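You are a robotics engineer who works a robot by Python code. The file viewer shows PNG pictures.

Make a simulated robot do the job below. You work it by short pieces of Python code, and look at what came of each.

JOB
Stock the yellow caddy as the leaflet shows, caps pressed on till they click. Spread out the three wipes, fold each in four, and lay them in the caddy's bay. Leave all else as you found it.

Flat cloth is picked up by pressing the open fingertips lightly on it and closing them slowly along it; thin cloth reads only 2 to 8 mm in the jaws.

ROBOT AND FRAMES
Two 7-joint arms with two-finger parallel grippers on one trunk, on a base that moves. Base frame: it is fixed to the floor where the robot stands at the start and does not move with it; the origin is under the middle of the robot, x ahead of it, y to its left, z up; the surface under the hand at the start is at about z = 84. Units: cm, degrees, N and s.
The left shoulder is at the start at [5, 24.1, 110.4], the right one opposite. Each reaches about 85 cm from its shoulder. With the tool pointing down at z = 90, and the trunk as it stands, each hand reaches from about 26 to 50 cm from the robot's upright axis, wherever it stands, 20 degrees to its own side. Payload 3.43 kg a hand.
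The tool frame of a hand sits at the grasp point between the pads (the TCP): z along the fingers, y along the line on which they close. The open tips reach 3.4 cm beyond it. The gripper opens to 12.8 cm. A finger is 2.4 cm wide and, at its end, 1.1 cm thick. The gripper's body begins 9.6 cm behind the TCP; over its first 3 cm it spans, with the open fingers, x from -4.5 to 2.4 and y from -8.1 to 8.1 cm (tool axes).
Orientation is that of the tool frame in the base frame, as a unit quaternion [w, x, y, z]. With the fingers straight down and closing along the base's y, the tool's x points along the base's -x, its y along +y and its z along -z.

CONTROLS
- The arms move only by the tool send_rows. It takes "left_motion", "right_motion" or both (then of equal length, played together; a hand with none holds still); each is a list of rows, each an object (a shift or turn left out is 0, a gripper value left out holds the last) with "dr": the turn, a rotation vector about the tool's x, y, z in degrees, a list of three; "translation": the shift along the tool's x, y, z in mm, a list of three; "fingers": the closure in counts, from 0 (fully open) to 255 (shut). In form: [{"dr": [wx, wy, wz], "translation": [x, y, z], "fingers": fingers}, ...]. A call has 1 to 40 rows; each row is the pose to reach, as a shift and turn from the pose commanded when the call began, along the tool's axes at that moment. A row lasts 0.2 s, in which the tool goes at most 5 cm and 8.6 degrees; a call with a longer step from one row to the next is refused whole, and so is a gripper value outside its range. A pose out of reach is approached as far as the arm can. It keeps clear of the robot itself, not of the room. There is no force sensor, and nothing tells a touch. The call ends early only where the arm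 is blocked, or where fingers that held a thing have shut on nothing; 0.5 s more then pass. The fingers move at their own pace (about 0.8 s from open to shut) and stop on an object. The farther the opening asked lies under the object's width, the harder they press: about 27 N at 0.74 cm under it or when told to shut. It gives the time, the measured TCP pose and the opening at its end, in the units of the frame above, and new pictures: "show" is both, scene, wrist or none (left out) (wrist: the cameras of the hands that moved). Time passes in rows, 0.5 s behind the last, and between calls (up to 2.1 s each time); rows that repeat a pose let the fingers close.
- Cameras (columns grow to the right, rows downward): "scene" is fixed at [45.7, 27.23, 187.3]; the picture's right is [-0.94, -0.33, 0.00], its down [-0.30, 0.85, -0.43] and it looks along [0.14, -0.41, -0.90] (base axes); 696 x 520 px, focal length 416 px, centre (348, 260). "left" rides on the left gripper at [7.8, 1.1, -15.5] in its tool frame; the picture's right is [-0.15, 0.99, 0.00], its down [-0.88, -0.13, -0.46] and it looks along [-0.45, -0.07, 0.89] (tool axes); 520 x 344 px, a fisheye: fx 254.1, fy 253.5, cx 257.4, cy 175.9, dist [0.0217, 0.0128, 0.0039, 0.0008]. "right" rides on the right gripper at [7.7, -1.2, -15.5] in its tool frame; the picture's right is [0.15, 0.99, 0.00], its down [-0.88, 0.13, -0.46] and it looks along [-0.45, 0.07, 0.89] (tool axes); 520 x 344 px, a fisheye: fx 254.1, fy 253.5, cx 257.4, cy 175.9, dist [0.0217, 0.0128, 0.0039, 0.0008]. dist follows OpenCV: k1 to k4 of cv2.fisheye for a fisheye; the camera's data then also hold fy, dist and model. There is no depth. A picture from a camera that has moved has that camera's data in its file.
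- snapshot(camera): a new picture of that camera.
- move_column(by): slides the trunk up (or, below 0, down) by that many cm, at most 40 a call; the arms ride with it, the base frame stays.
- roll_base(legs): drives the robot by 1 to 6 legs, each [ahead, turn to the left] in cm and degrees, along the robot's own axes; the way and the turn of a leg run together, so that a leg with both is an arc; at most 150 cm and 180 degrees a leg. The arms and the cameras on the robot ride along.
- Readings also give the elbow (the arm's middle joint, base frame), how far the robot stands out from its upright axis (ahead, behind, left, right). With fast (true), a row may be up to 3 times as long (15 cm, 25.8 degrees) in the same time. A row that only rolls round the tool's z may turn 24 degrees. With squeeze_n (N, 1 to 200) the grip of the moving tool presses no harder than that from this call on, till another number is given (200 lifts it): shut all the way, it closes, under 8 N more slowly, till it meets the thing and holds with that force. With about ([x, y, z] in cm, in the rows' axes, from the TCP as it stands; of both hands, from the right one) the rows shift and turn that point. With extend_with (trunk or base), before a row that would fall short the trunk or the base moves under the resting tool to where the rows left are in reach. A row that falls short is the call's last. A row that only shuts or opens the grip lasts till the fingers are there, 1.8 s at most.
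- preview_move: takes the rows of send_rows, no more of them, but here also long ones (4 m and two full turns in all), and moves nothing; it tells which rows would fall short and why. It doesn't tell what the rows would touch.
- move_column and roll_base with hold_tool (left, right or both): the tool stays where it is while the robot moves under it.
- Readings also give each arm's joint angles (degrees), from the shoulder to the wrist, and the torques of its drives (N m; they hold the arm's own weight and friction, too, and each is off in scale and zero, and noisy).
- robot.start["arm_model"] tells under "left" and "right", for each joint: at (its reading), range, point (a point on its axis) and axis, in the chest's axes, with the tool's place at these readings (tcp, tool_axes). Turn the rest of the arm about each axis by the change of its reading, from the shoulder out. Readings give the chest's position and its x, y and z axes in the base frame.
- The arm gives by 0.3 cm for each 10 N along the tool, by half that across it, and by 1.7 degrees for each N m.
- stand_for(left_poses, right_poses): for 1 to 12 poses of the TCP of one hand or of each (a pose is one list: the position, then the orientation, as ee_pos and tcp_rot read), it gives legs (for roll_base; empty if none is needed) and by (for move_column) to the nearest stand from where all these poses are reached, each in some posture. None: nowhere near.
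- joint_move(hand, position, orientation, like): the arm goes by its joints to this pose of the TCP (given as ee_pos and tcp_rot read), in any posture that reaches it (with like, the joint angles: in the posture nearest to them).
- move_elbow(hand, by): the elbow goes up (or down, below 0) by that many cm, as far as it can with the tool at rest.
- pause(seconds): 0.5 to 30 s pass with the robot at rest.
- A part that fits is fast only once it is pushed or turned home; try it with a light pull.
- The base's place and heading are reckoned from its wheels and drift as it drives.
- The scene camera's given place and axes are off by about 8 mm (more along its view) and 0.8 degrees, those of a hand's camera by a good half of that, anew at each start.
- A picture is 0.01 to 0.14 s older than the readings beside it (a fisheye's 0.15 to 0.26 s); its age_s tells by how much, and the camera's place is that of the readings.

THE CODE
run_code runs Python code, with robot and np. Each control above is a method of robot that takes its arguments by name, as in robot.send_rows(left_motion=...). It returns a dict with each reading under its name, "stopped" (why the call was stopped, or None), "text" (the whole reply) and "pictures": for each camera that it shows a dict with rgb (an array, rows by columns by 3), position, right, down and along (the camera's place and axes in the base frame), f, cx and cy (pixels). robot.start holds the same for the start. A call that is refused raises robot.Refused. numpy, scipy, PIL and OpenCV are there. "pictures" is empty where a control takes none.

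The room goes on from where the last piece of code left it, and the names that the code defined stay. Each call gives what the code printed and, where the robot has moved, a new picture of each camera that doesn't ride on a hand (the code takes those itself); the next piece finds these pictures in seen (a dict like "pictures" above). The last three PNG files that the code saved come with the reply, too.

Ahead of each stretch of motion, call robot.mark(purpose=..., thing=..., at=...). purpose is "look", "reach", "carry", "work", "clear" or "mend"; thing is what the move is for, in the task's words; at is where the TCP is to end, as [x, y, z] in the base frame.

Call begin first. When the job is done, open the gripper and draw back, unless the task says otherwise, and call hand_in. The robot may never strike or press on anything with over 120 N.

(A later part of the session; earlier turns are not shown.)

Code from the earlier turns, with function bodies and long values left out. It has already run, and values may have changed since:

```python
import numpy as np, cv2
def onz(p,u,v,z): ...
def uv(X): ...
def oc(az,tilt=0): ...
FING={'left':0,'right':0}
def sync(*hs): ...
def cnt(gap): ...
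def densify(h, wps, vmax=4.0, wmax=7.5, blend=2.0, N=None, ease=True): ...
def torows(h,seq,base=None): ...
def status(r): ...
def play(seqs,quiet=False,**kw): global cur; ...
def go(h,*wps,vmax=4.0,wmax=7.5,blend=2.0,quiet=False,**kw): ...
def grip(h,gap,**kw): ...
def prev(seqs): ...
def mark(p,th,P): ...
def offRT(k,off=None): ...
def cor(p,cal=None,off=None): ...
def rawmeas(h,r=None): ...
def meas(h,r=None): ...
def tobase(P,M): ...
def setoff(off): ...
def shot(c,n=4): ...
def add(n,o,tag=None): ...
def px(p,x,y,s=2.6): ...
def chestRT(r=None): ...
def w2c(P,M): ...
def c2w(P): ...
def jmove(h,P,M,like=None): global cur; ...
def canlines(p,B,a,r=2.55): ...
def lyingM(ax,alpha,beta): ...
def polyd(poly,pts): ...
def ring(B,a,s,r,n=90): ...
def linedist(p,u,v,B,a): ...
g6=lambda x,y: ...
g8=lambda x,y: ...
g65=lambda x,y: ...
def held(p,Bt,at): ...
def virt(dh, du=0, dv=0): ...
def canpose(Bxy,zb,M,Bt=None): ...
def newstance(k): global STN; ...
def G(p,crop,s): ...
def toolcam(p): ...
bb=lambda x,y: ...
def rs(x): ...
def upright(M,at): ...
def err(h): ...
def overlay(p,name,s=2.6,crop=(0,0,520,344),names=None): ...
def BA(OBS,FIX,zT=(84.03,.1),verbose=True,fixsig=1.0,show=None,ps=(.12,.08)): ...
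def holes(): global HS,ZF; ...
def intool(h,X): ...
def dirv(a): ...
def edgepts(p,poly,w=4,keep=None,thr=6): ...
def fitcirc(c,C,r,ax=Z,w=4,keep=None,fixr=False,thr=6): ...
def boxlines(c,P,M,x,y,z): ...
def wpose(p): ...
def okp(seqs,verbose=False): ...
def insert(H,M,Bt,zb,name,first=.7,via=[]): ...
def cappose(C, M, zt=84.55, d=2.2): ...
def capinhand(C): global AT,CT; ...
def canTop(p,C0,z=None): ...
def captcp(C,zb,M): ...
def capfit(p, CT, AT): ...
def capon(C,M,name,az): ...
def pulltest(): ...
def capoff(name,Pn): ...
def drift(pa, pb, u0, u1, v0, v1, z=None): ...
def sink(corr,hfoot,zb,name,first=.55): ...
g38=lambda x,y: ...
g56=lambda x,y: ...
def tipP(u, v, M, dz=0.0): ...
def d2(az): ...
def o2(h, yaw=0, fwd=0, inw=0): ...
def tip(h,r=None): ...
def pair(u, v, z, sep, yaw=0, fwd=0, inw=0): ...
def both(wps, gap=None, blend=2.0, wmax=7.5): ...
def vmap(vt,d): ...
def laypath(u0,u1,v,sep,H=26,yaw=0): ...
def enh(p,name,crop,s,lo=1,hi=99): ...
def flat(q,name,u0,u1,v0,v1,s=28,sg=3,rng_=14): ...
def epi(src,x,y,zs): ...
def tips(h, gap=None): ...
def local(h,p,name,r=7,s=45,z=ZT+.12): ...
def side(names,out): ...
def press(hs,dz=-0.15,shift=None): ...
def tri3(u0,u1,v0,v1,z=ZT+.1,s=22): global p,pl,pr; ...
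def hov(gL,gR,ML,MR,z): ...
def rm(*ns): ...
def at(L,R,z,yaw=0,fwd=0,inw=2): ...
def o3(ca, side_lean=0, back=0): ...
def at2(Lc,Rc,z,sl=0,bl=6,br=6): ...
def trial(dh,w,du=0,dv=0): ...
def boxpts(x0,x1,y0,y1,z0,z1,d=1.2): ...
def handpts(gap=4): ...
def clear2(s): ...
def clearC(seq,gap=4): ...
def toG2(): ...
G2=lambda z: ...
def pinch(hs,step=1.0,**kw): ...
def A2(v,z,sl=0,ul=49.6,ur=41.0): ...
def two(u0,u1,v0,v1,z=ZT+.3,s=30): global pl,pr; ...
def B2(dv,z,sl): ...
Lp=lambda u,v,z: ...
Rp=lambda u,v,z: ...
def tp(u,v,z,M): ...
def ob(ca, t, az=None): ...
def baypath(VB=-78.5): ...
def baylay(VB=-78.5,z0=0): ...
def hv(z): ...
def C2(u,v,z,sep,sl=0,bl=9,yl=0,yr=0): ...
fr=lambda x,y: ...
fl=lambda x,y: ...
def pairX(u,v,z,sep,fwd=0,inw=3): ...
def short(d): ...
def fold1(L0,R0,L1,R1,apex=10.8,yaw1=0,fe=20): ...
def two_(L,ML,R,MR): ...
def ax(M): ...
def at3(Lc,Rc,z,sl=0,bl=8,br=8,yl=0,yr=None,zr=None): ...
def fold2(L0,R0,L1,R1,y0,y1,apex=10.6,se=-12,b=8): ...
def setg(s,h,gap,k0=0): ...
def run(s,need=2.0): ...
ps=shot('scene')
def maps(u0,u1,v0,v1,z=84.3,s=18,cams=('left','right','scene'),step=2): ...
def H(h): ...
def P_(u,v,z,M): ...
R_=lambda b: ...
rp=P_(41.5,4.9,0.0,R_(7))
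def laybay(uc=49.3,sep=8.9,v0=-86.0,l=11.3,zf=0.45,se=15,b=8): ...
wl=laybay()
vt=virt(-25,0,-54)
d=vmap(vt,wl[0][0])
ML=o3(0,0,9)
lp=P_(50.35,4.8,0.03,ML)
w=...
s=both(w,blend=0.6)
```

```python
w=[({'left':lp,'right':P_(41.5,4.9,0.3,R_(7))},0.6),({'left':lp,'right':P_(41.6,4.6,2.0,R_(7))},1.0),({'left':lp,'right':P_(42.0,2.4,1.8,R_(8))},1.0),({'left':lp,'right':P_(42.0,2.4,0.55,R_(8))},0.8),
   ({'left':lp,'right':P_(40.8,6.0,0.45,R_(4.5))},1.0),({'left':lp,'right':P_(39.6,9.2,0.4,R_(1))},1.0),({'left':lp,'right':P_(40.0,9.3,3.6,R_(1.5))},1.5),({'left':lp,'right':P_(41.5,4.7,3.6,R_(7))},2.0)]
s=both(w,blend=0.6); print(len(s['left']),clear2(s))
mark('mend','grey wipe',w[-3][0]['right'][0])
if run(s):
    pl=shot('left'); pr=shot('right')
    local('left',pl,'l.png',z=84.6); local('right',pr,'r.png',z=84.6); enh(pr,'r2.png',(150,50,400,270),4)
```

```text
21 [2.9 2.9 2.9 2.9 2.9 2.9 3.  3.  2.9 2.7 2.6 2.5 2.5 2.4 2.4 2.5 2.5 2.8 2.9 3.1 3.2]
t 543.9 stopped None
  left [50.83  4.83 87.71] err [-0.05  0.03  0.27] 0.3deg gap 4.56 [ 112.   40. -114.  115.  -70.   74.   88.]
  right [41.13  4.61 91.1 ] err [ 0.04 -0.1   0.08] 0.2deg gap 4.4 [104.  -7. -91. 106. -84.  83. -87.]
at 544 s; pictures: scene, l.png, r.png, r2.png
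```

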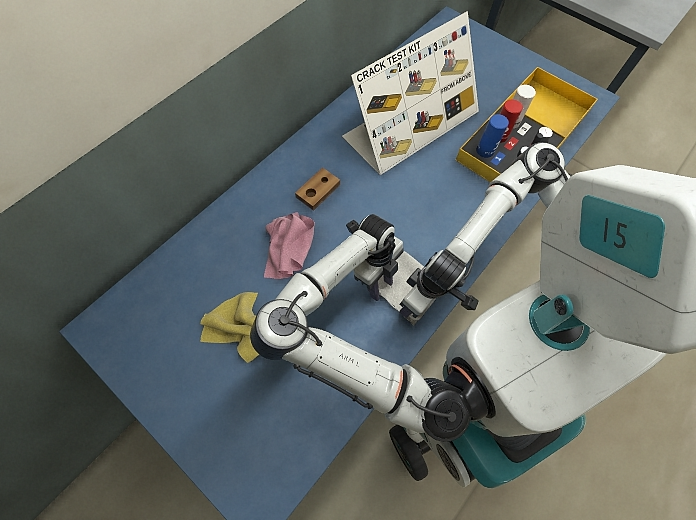

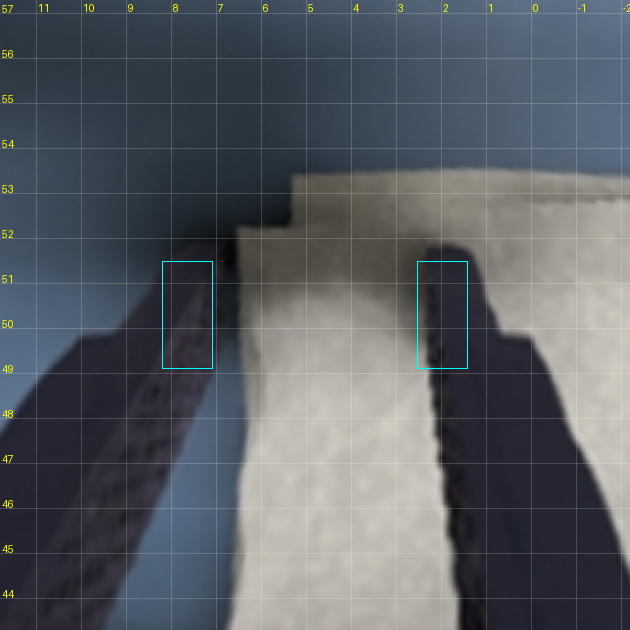

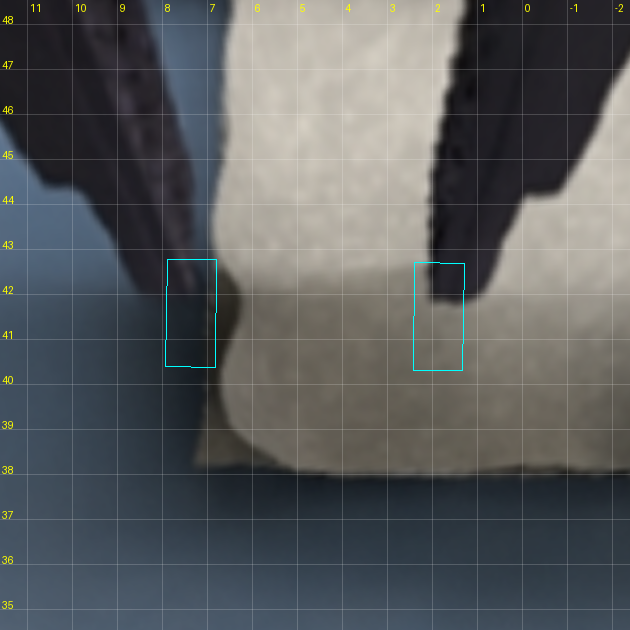

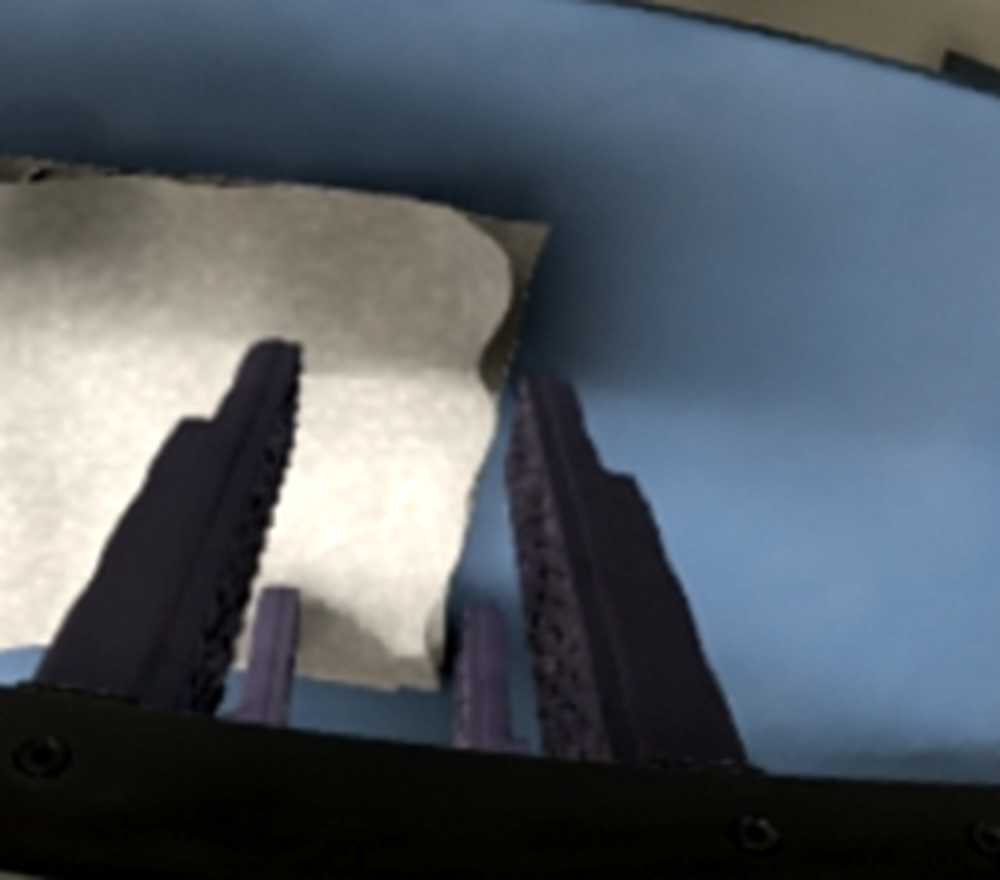

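```python
mark('reach','grey wipe',P_(41.3,5.4,0,R_(6))[0])
s=both([({'left':lp,'right':P_(41.3,5.4,1.2,R_(6))},1.3),({'left':lp,'right':P_(41.3,5.4,0.0,R_(6))},0.6)],blend=0.5); print(clear2(s))
if run(s):
    pinch(['left','right'],step=1.2)
    print(tip('left'),tip('right'))
    maps(34,58,-12,11,z=85.0,s=28)
    enh(pl,'l.png',(170,50,420,270),4); enh(pr,'r.png',(110,50,360,270),4)
```

```text
[3.1 2.7 2.7 2.7 2.7]
t 545.0 stopped None
  left [50.83  4.81 87.71] err [-0.05  0.01  0.27] 0.3deg gap 4.56 [ 112.   40. -114.  115.  -70.   74.   88.]
  right [40.99  5.36 87.78] err [ 0.04 -0.05  0.35] 0.3deg gap 4.4 [101.  -9. -95. 105. -88.  81. -86.]
t 552.3 stopped None
  left [50.85  4.75 87.73] err [-0.03 -0.05  0.29] 0.6deg gap 0.81 [ 112.   40. -114.  115.  -70.   74.   88.]
  right [41.07  5.27 87.78] err [ 0.12 -0.13  0.35] 0.2deg gap 0.81 [101.  -9. -95. 105. -87.  81. -87.]
[50.33  4.72 84.37] [41.41  5.27 84.4 ]
at 552 s; pictures: scene, abc.png, l.png, r.png
```

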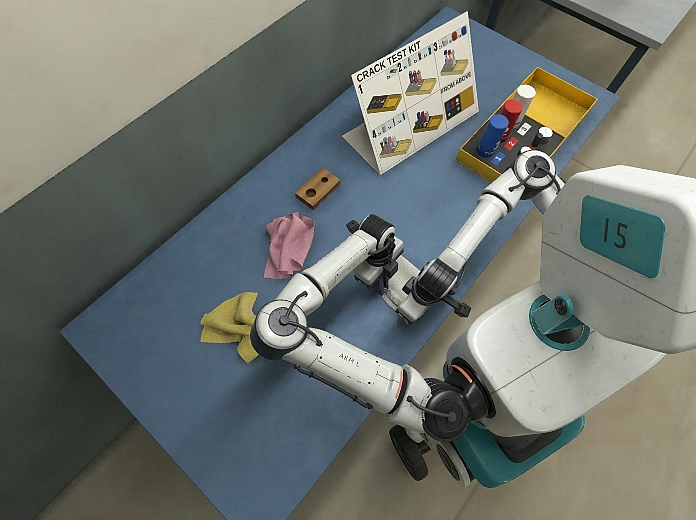

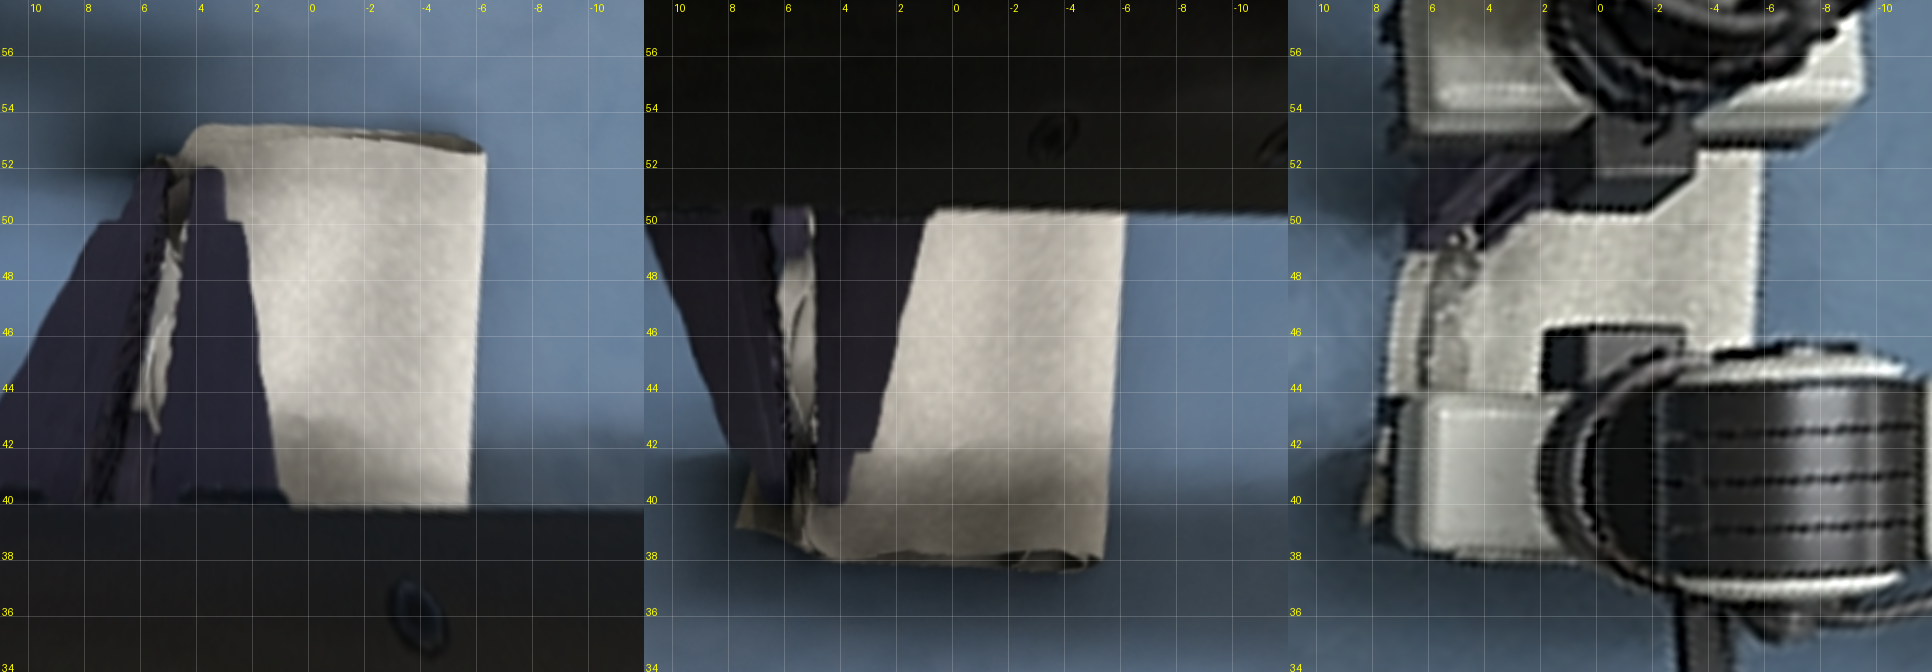

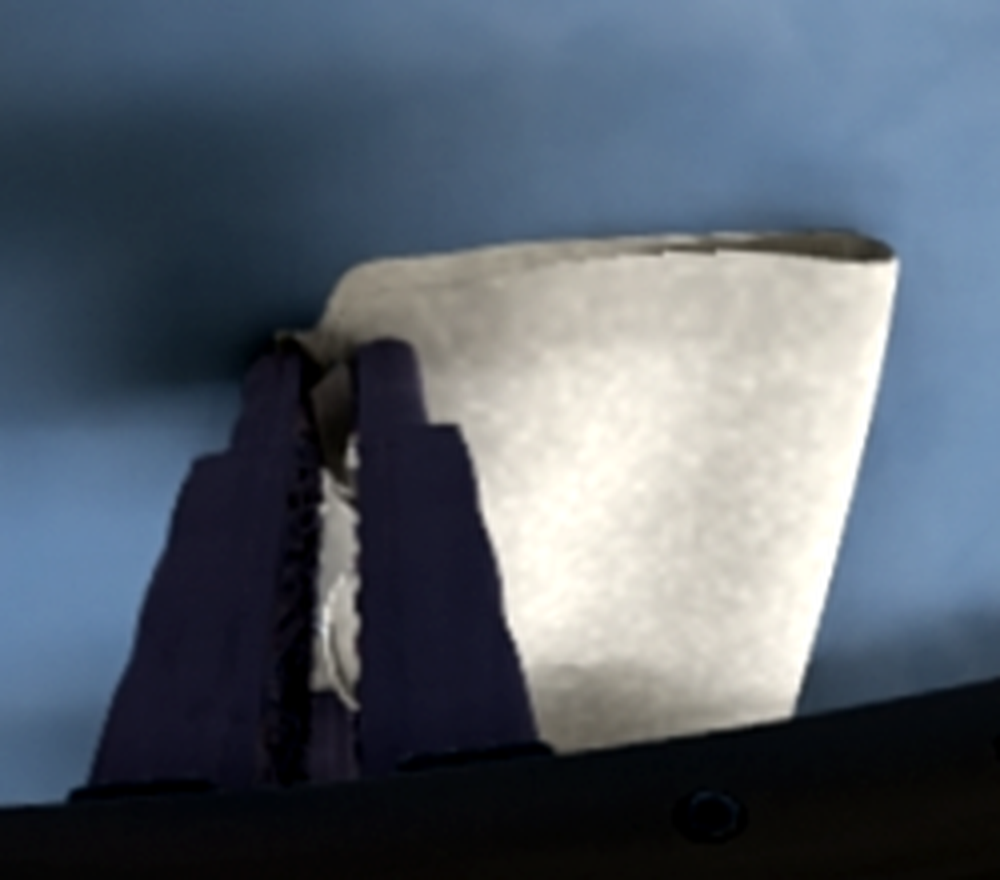

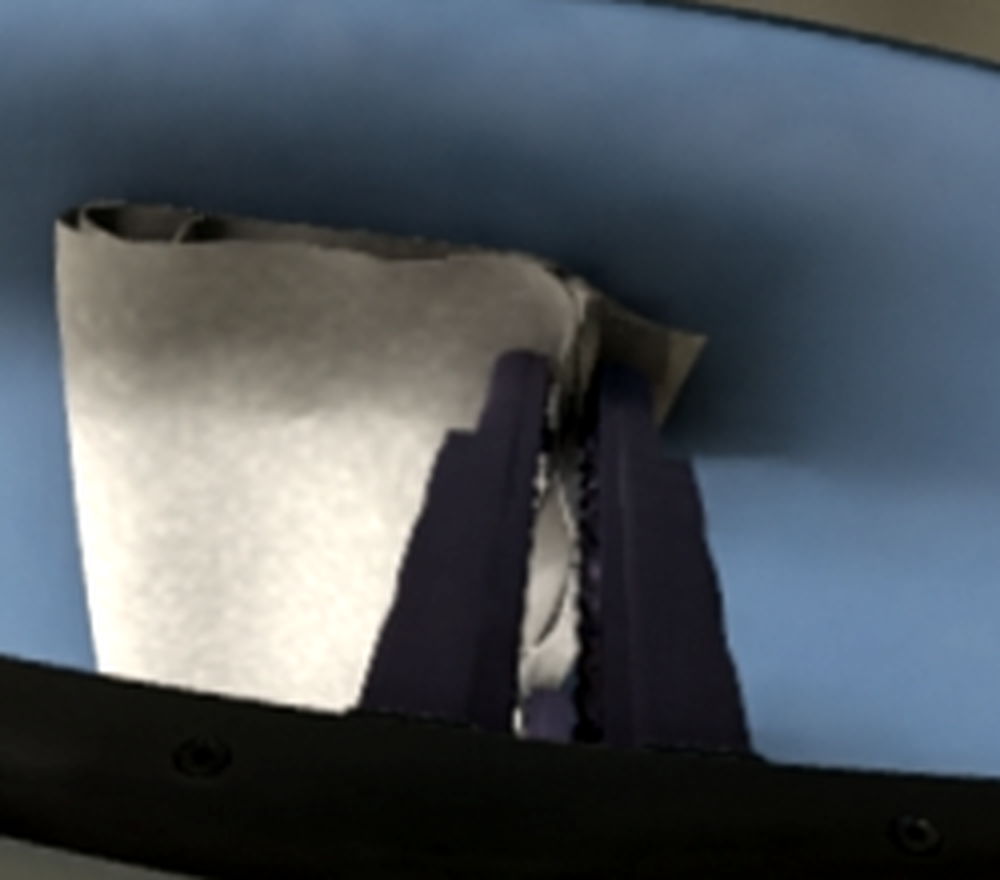

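```python
sep4=float(np.hypot(*(tip('left')[:2]-tip('right')[:2]))); print(sep4)
def pk(u,v,z,yaw=0,sl=0,bl=9,br=7,sep=None,sk=-3.5):
    sep=sep or sep4; d=d2(yaw+sk)*sep/2
    return at3((u+d[0],v+d[1]),(u-d[0],v-d[1]),z,sl,bl,br,yaw)
print(d2(30))
w=[(pk(45.9,4.6,2.0,0,0,9,6.5),1.0),(pk(46.3,1.5,6.5,2,0,9,7),1.6)]
mark('carry','grey wipe',pk(52,-8,20,25)['left'][0])
s=both(w); print(clear2(s))
if run(s):
    pl=shot('left'); pr=shot('right');ps=shot('scene')
    enh(pl,'l.png',(150,30,400,250),4); enh(pr,'r.png',(130,30,380,250),4); enh(ps,'s.png',(350,240,450,340),9)
```

```text
8.933938197832775
[0.87 0.5 ]
[2.7 2.7 2.8 2.8 2.9 2.9 3.  3. ]
t 554.4 stopped None
  left [51.26  1.43 93.89] err [-0.04  0.03 -0.02] 0.3deg gap 0.25 [ 116.   35. -108.  108.  -61.   81.   90.]
  right [41.49  1.51 93.92] err [ 0.07 -0.09 -0.  ] 0.2deg gap 0.22 [106.  -1. -88. 109. -81.  86. -93.]
at 554 s; pictures: scene, l.png, r.png, s.png
```

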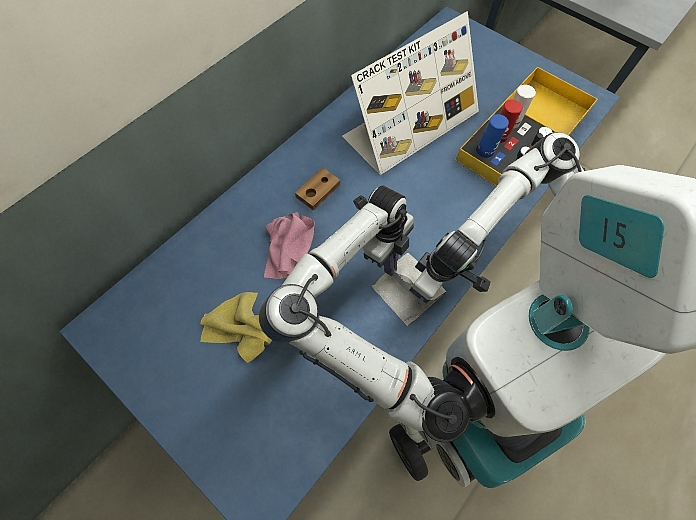

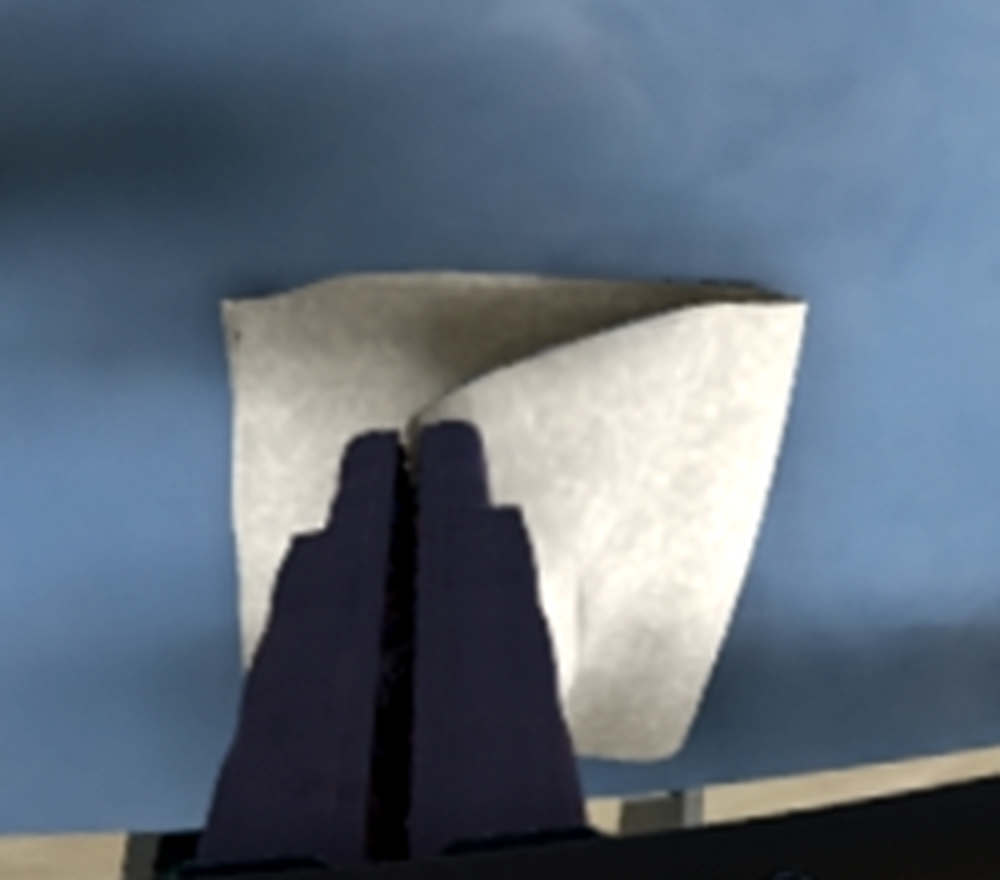

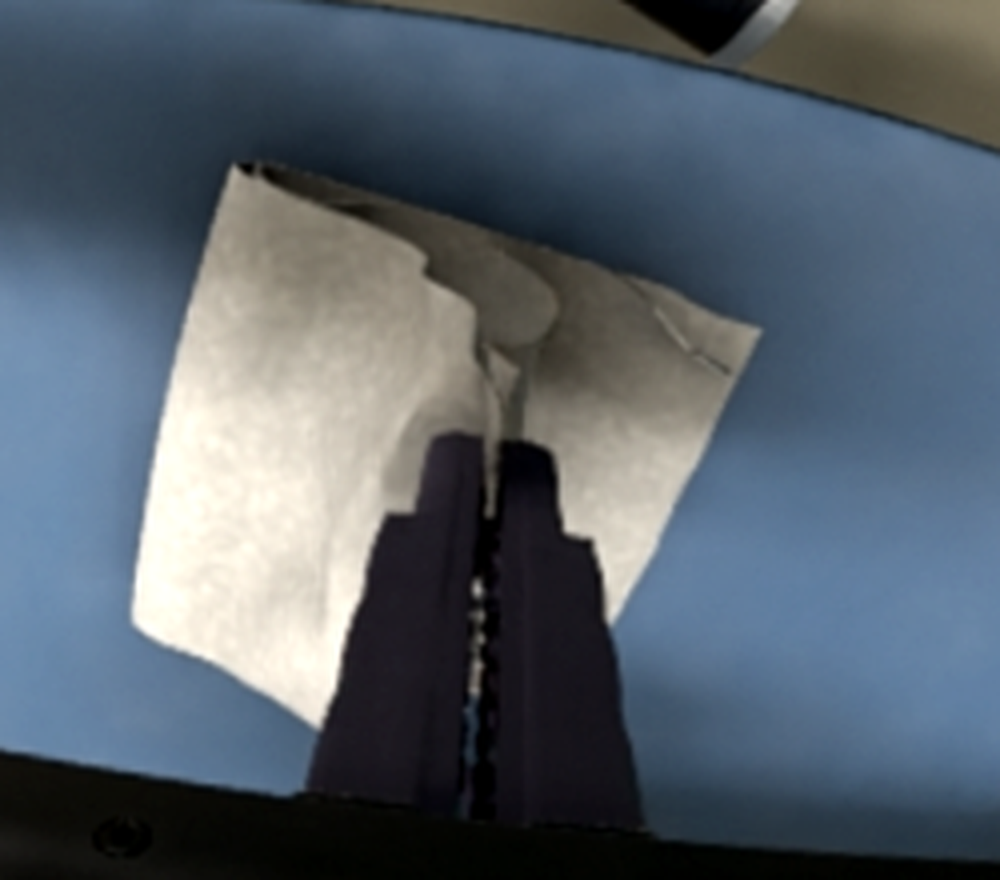

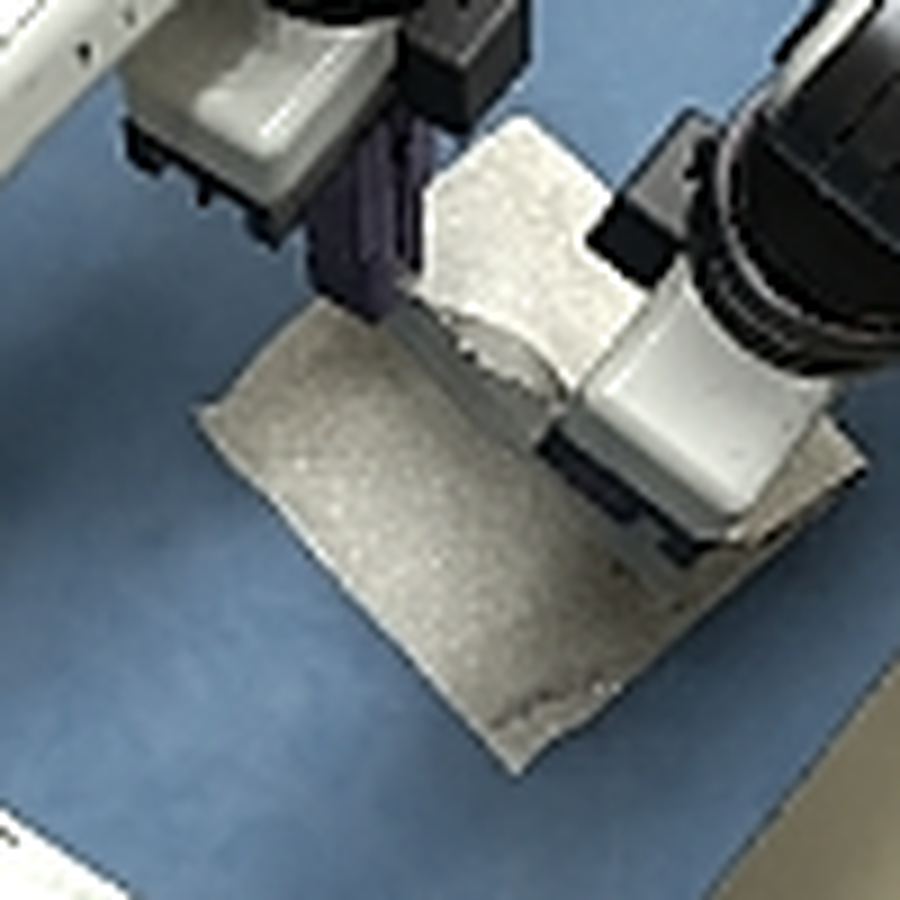

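```python
maps(34,58,-12,13,z=84.4,s=26); print(tip('left'),tip('right'))
```

```text
[50.71  1.41 90.53] [41.89  1.53 90.54]
at 554 s; pictures: abc.png
```

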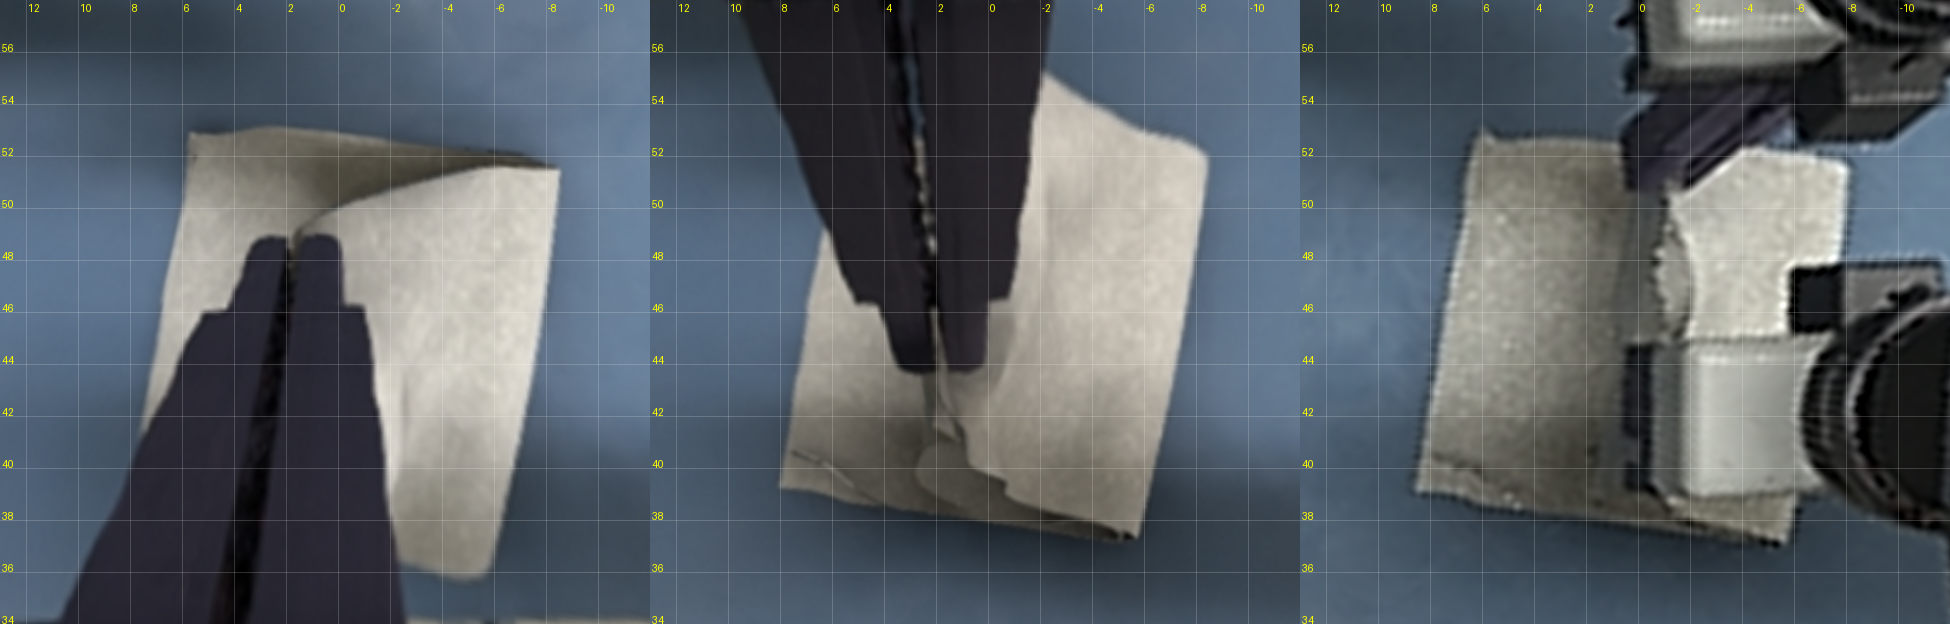

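```python
w=[(at3((51.0,2.4),(42.2,3.4),4.0,0,9,7,-4),1.5),(at3((51.0,3.0),(42.3,4.6),1.1,0,9,7,-10),1.2)]
mark('mend','grey wipe',w[-1][0]['left'][0])
s=both(w); print(clear2(s))
if run(s):
    grip(['left','right'],3.0)
    w=[(at3((51.1,3.6),(42.4,5.2),4.5,0,9,7,-10),1.5)]
    run(both(w))
    maps(34,58,-12,13,z=84.8,s=26)
    enh(pl,'l.png',(150,30,400,250),4); enh(pr,'r.png',(130,30,380,250),4)
```

```text
[3.  3.  2.9 2.9 2.9 2.9 2.9]
t 556.1 stopped None
  left [51.44  2.94 88.53] err [-0.08  0.03  0.02] 0.3deg gap 0.25 [ 111.   36. -112.  110.  -68.   77.   79.]
  right [42.    4.6  88.56] err [ 0.11 -0.07  0.04] 0.4deg gap 0.22 [103.  -8. -96. 104. -87.  81. -79.]
t 556.9 stopped None
  left [51.52  3.02 88.52] err [0.   0.12 0.01] 0.3deg gap 2.97 [ 111.   36. -112.  110.  -68.   77.   79.]
  right [42.03  4.62 88.57] err [ 0.14 -0.05  0.05] 0.1deg gap 3.02 [103.  -9. -95. 104. -86.  81. -79.]
t 558.2 stopped None
  left [51.61  3.62 91.91] err [-0.01  0.11  0.  ] 0.3deg gap 2.97 [ 114.   38. -110.  110.  -65.   81.   78.]
  right [42.11  5.22 91.93] err [ 0.12 -0.05  0.01] 0.1deg gap 3.02 [106.  -9. -91. 102. -82.  84. -80.]
at 558 s; pictures: scene, abc.png, l.png, r.png
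```

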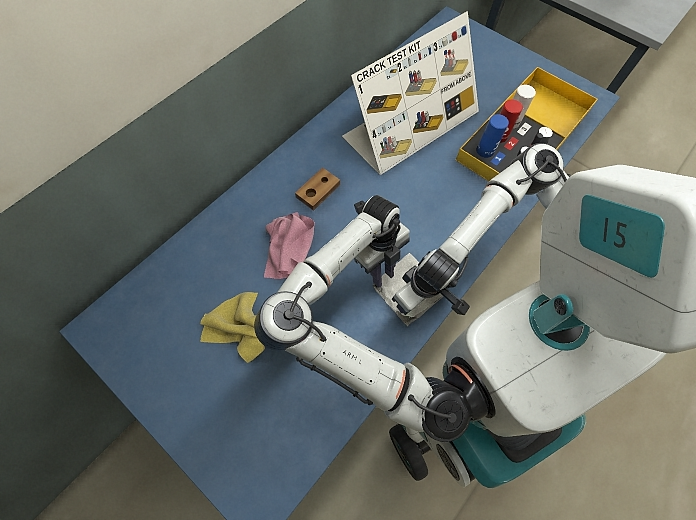

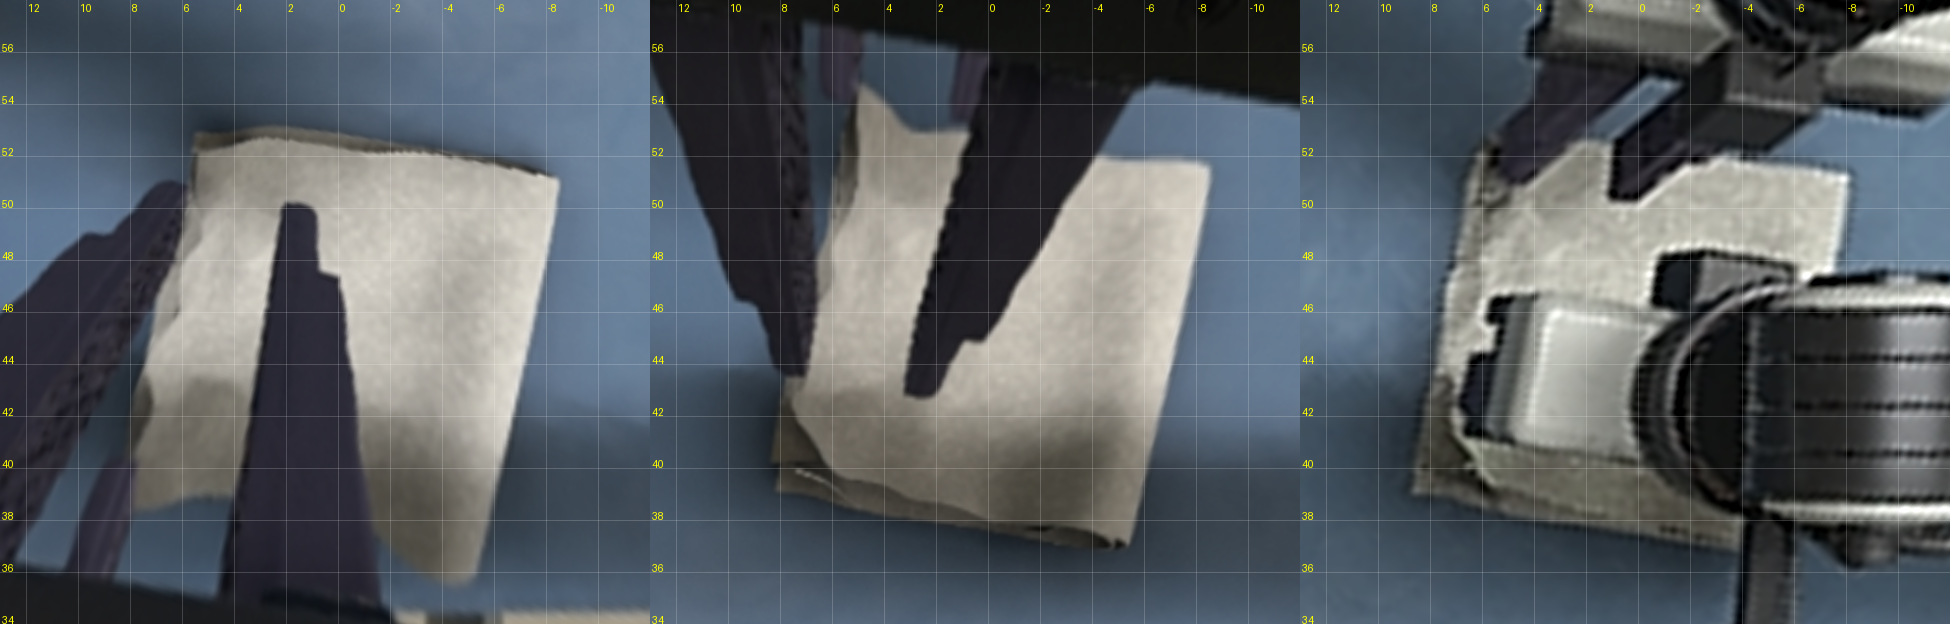

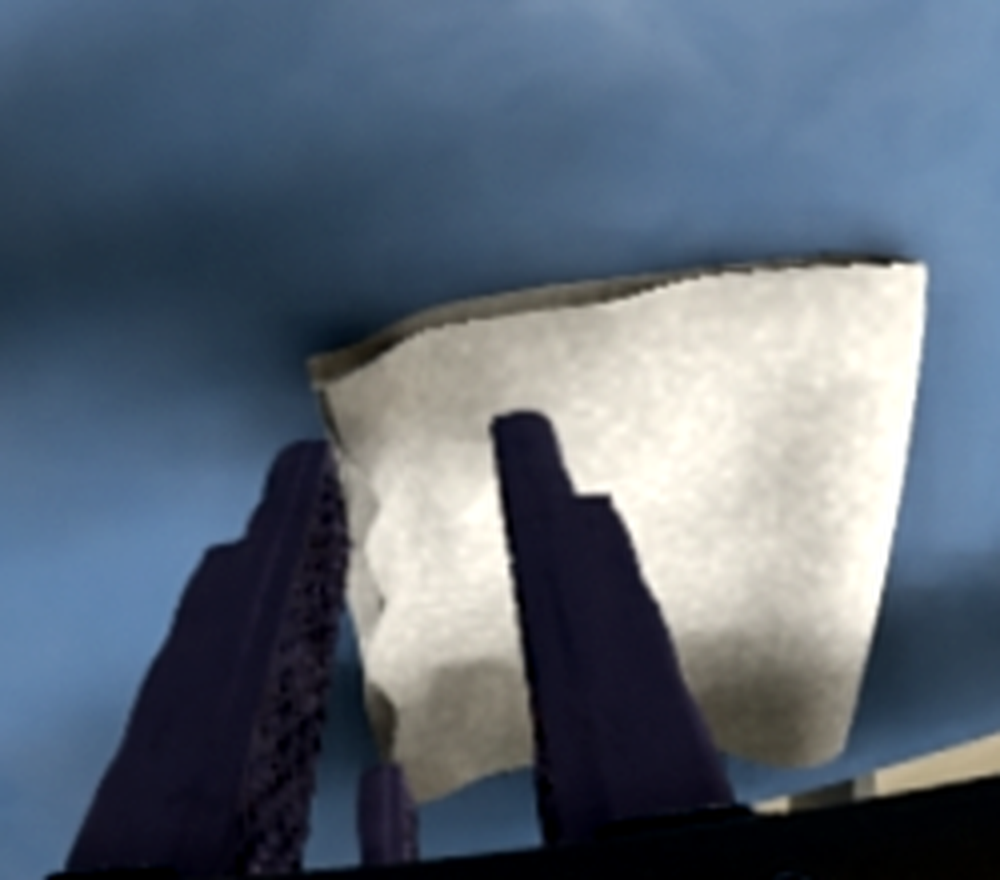

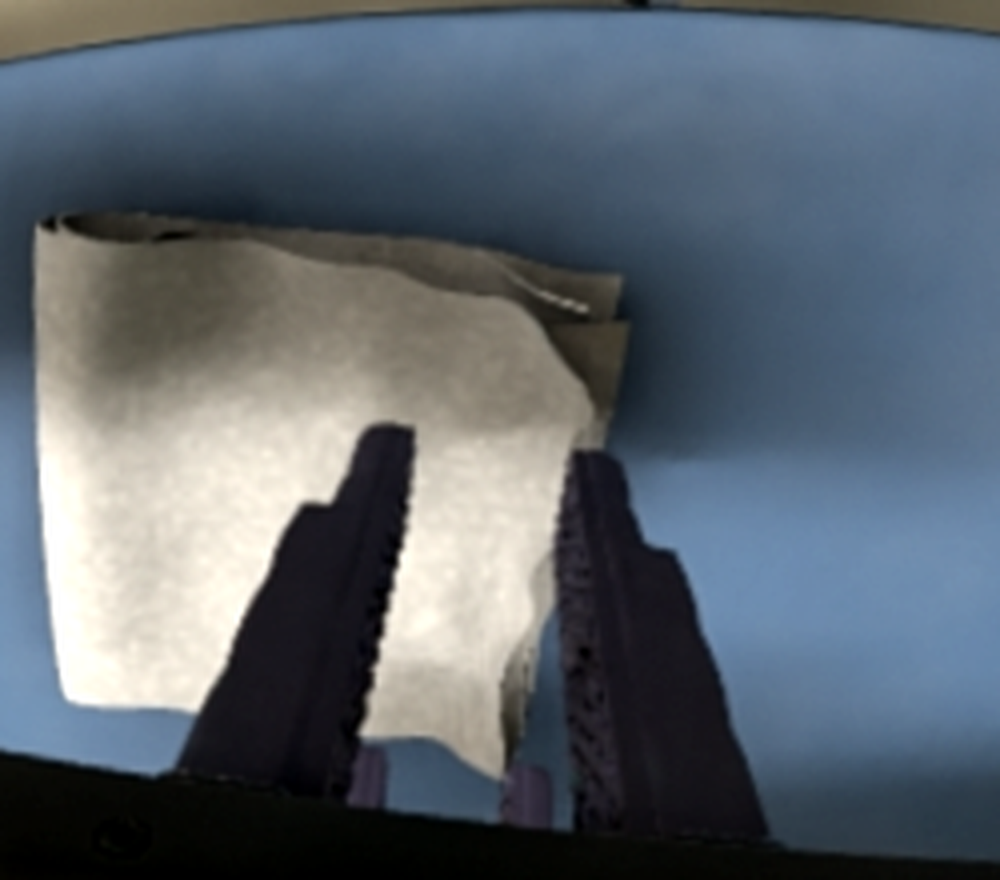

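```python
gL=(50.1,-0.7); gR=(41.3,0.95)
w=[(at3(gL,gR,3.2,0,9,7,-10.5),1.6),(at3(gL,gR,2.0,0,9,7,-10.5),1.0)]
s=both(w); setg(s,'left',7.4); setg(s,'right',7.4); print(len(s['left']),clear2(s))
mark('reach','grey wipe',w[-1][0]['left'][0])
if run(s):
    press(['left','right'],-0.15)
    maps(34,58,-12,13,z=84.8,s=26)
```

```text
6 [2.9 2.9 3.  3.  3.  3. ]
t 559.8 stopped None
  left [50.6  -0.73 89.35] err [-0.02  0.07 -0.06] 0.3deg gap 7.36 [ 110.   29. -109.  106.  -66.   78.   81.]
  right [41.01  0.92 89.43] err [ 0.12 -0.1   0.01] 0.1deg gap 7.34 [104.  -2. -95. 111. -86.  82. -78.]
t 561.1 stopped None
  left [50.6  -0.74 87.75] err [-0.02  0.06  0.3 ] 0.2deg gap 7.36 [ 108.   29. -110.  106.  -68.   76.   81.]
  right [40.98  1.03 87.83] err [0.09 0.   0.41] 0.3deg gap 7.31 [102.  -2. -97. 111. -88.  81. -78.]
at 561 s; pictures: scene, abc.png
```

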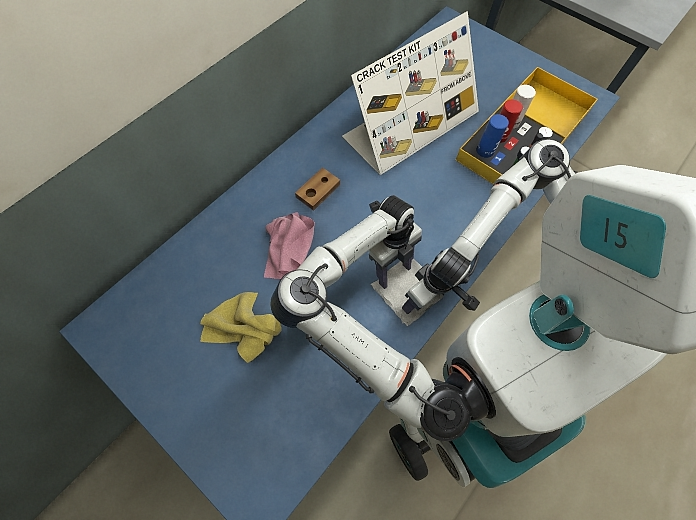

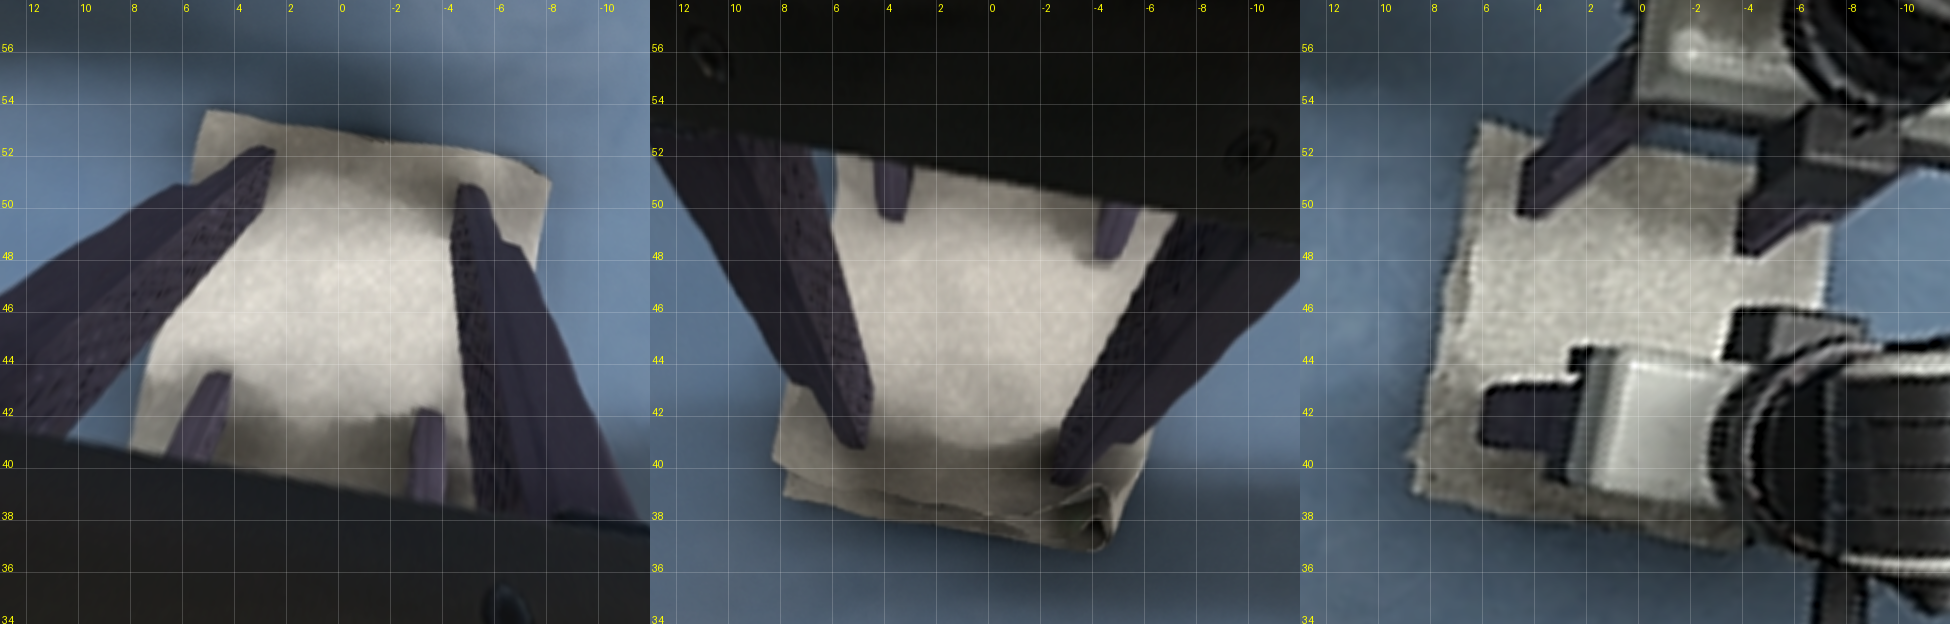

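```python
def slowgrip(hs,g0,g1,step=0.5,dz=0.0):
    n=max(2,int(np.ceil(abs(g1-g0)/step))); s={}
    for h in hs:
        P,M=H(h); s[h]=[(P+np.array([0,0,dz*(i+1)/n]),M,cnt(g0+(g1-g0)*(i+1)/n)) for i in range(n)]
    play(s)
mark('work','grey wipe',H('left')[0])
pinch(['left','right'],step=1.4)
maps(34,58,-12,13,z=84.8,s=26)
enh(pl,'l.png',(150,50,400,270),4); enh(pr,'r.png',(130,50,380,270),4)
```

```text
t 564.9 stopped stopped in row 5 (left hand): the held thing left the tool; the commanded pose is now the measured one
  left [50.57 -0.77 87.8 ] err [-0.06  0.03  0.35] 0.2deg gap 0.87 [ 109.   28. -111.  106.  -68.   76.   81.]
  right [41.13  0.99 87.92] err [ 0.23 -0.04  0.5 ] 0.4deg gap 0.9 [102.  -2. -96. 111. -88.  81. -78.]
t: 564.9
left_ee_pos: [46.37, -19.42, 87.8]
left_tcp_rot: [-0.022, 0.958, -0.277, -0.074]
left_finger_gap: 0.87
left_joint angles: [109.1, 28.5, -111.2, 106.5, -67.7, 75.6, 81.2]
left_joint torques: [11.26, -0.98, 6.55, -1.12, -0.07, 0.05, 0.07]
left_elbow: [60.4, 5.5, 118.8]
right_ee_pos: [38.26, -14.28, 87.92]
right_tcp_rot: [0.06, 0.278, 0.959, -0.014]
right_finger_gap: 0.9
right_joint angles: [102.1, -1.7, -96.3, 111.3, -88.1, 80.6, -77.7]
right_joint torques: [9.43, 1.47, 5.39, -0.41, 0.16, -0.17, -0.02]
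right_elbow: [23.2, -39.7, 116.5]
left joints allow a turn about the tool's z of: [250.0, -110.0]
right joints allow a turn about the tool's z of: [250.0, -90.0]
trunk travel left (down, up): [-27.4, 12.7]
robot x, y, heading: [11.71, 0.0, -43.1]
stands out: [51.0, 28.0, 44.0, 29.0]
chest position: [11.7, -0.11, 110.24]
chest axes: [[0.7327, -0.6806, 0.0003], [0.6806, 0.7327, 0.0001], [-0.0003, 0.0001, 1.0]]
stopped in row 5 (left hand): the held thing left the tool; the commanded pose is now the measured one
Traceback (most recent call last):
  File "code208", line 7, in <module>
    pinch(['left','right'],step=1.4)
    ~~~~~^^^^^^^^^^^^^^^^^^^^^^^^^^^
  File "code140", line 7, in pinch
    return play(seqs,**kw)
  File "code15", line 50, in play
    status(r);print(r['text']);sync(*seqs);raise RuntimeError('stopped: '+str(r['stopped']))
                                           ^^^^^^^^^^^^^^^^^^^^^^^^^^^^^^^^^^^^^^^^^^^^^^^^^
RuntimeError: stopped: stopped in row 5 (left hand): the held thing left the tool; the commanded pose is now the measured one
at 565 s; pictures: scene
```

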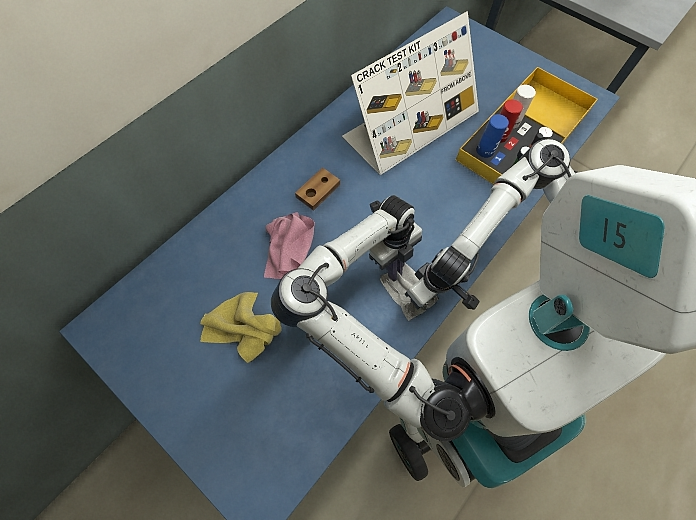

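```python
print(FING)
maps(34,58,-12,13,z=84.8,s=26)
enh(pl,'l.png',(150,80,400,300),4); enh(pr,'r.png',(130,80,380,300),4)
```

```text
{'left': 255, 'right': 255}
at 565 s; pictures: abc.png, l.png, r.png
```

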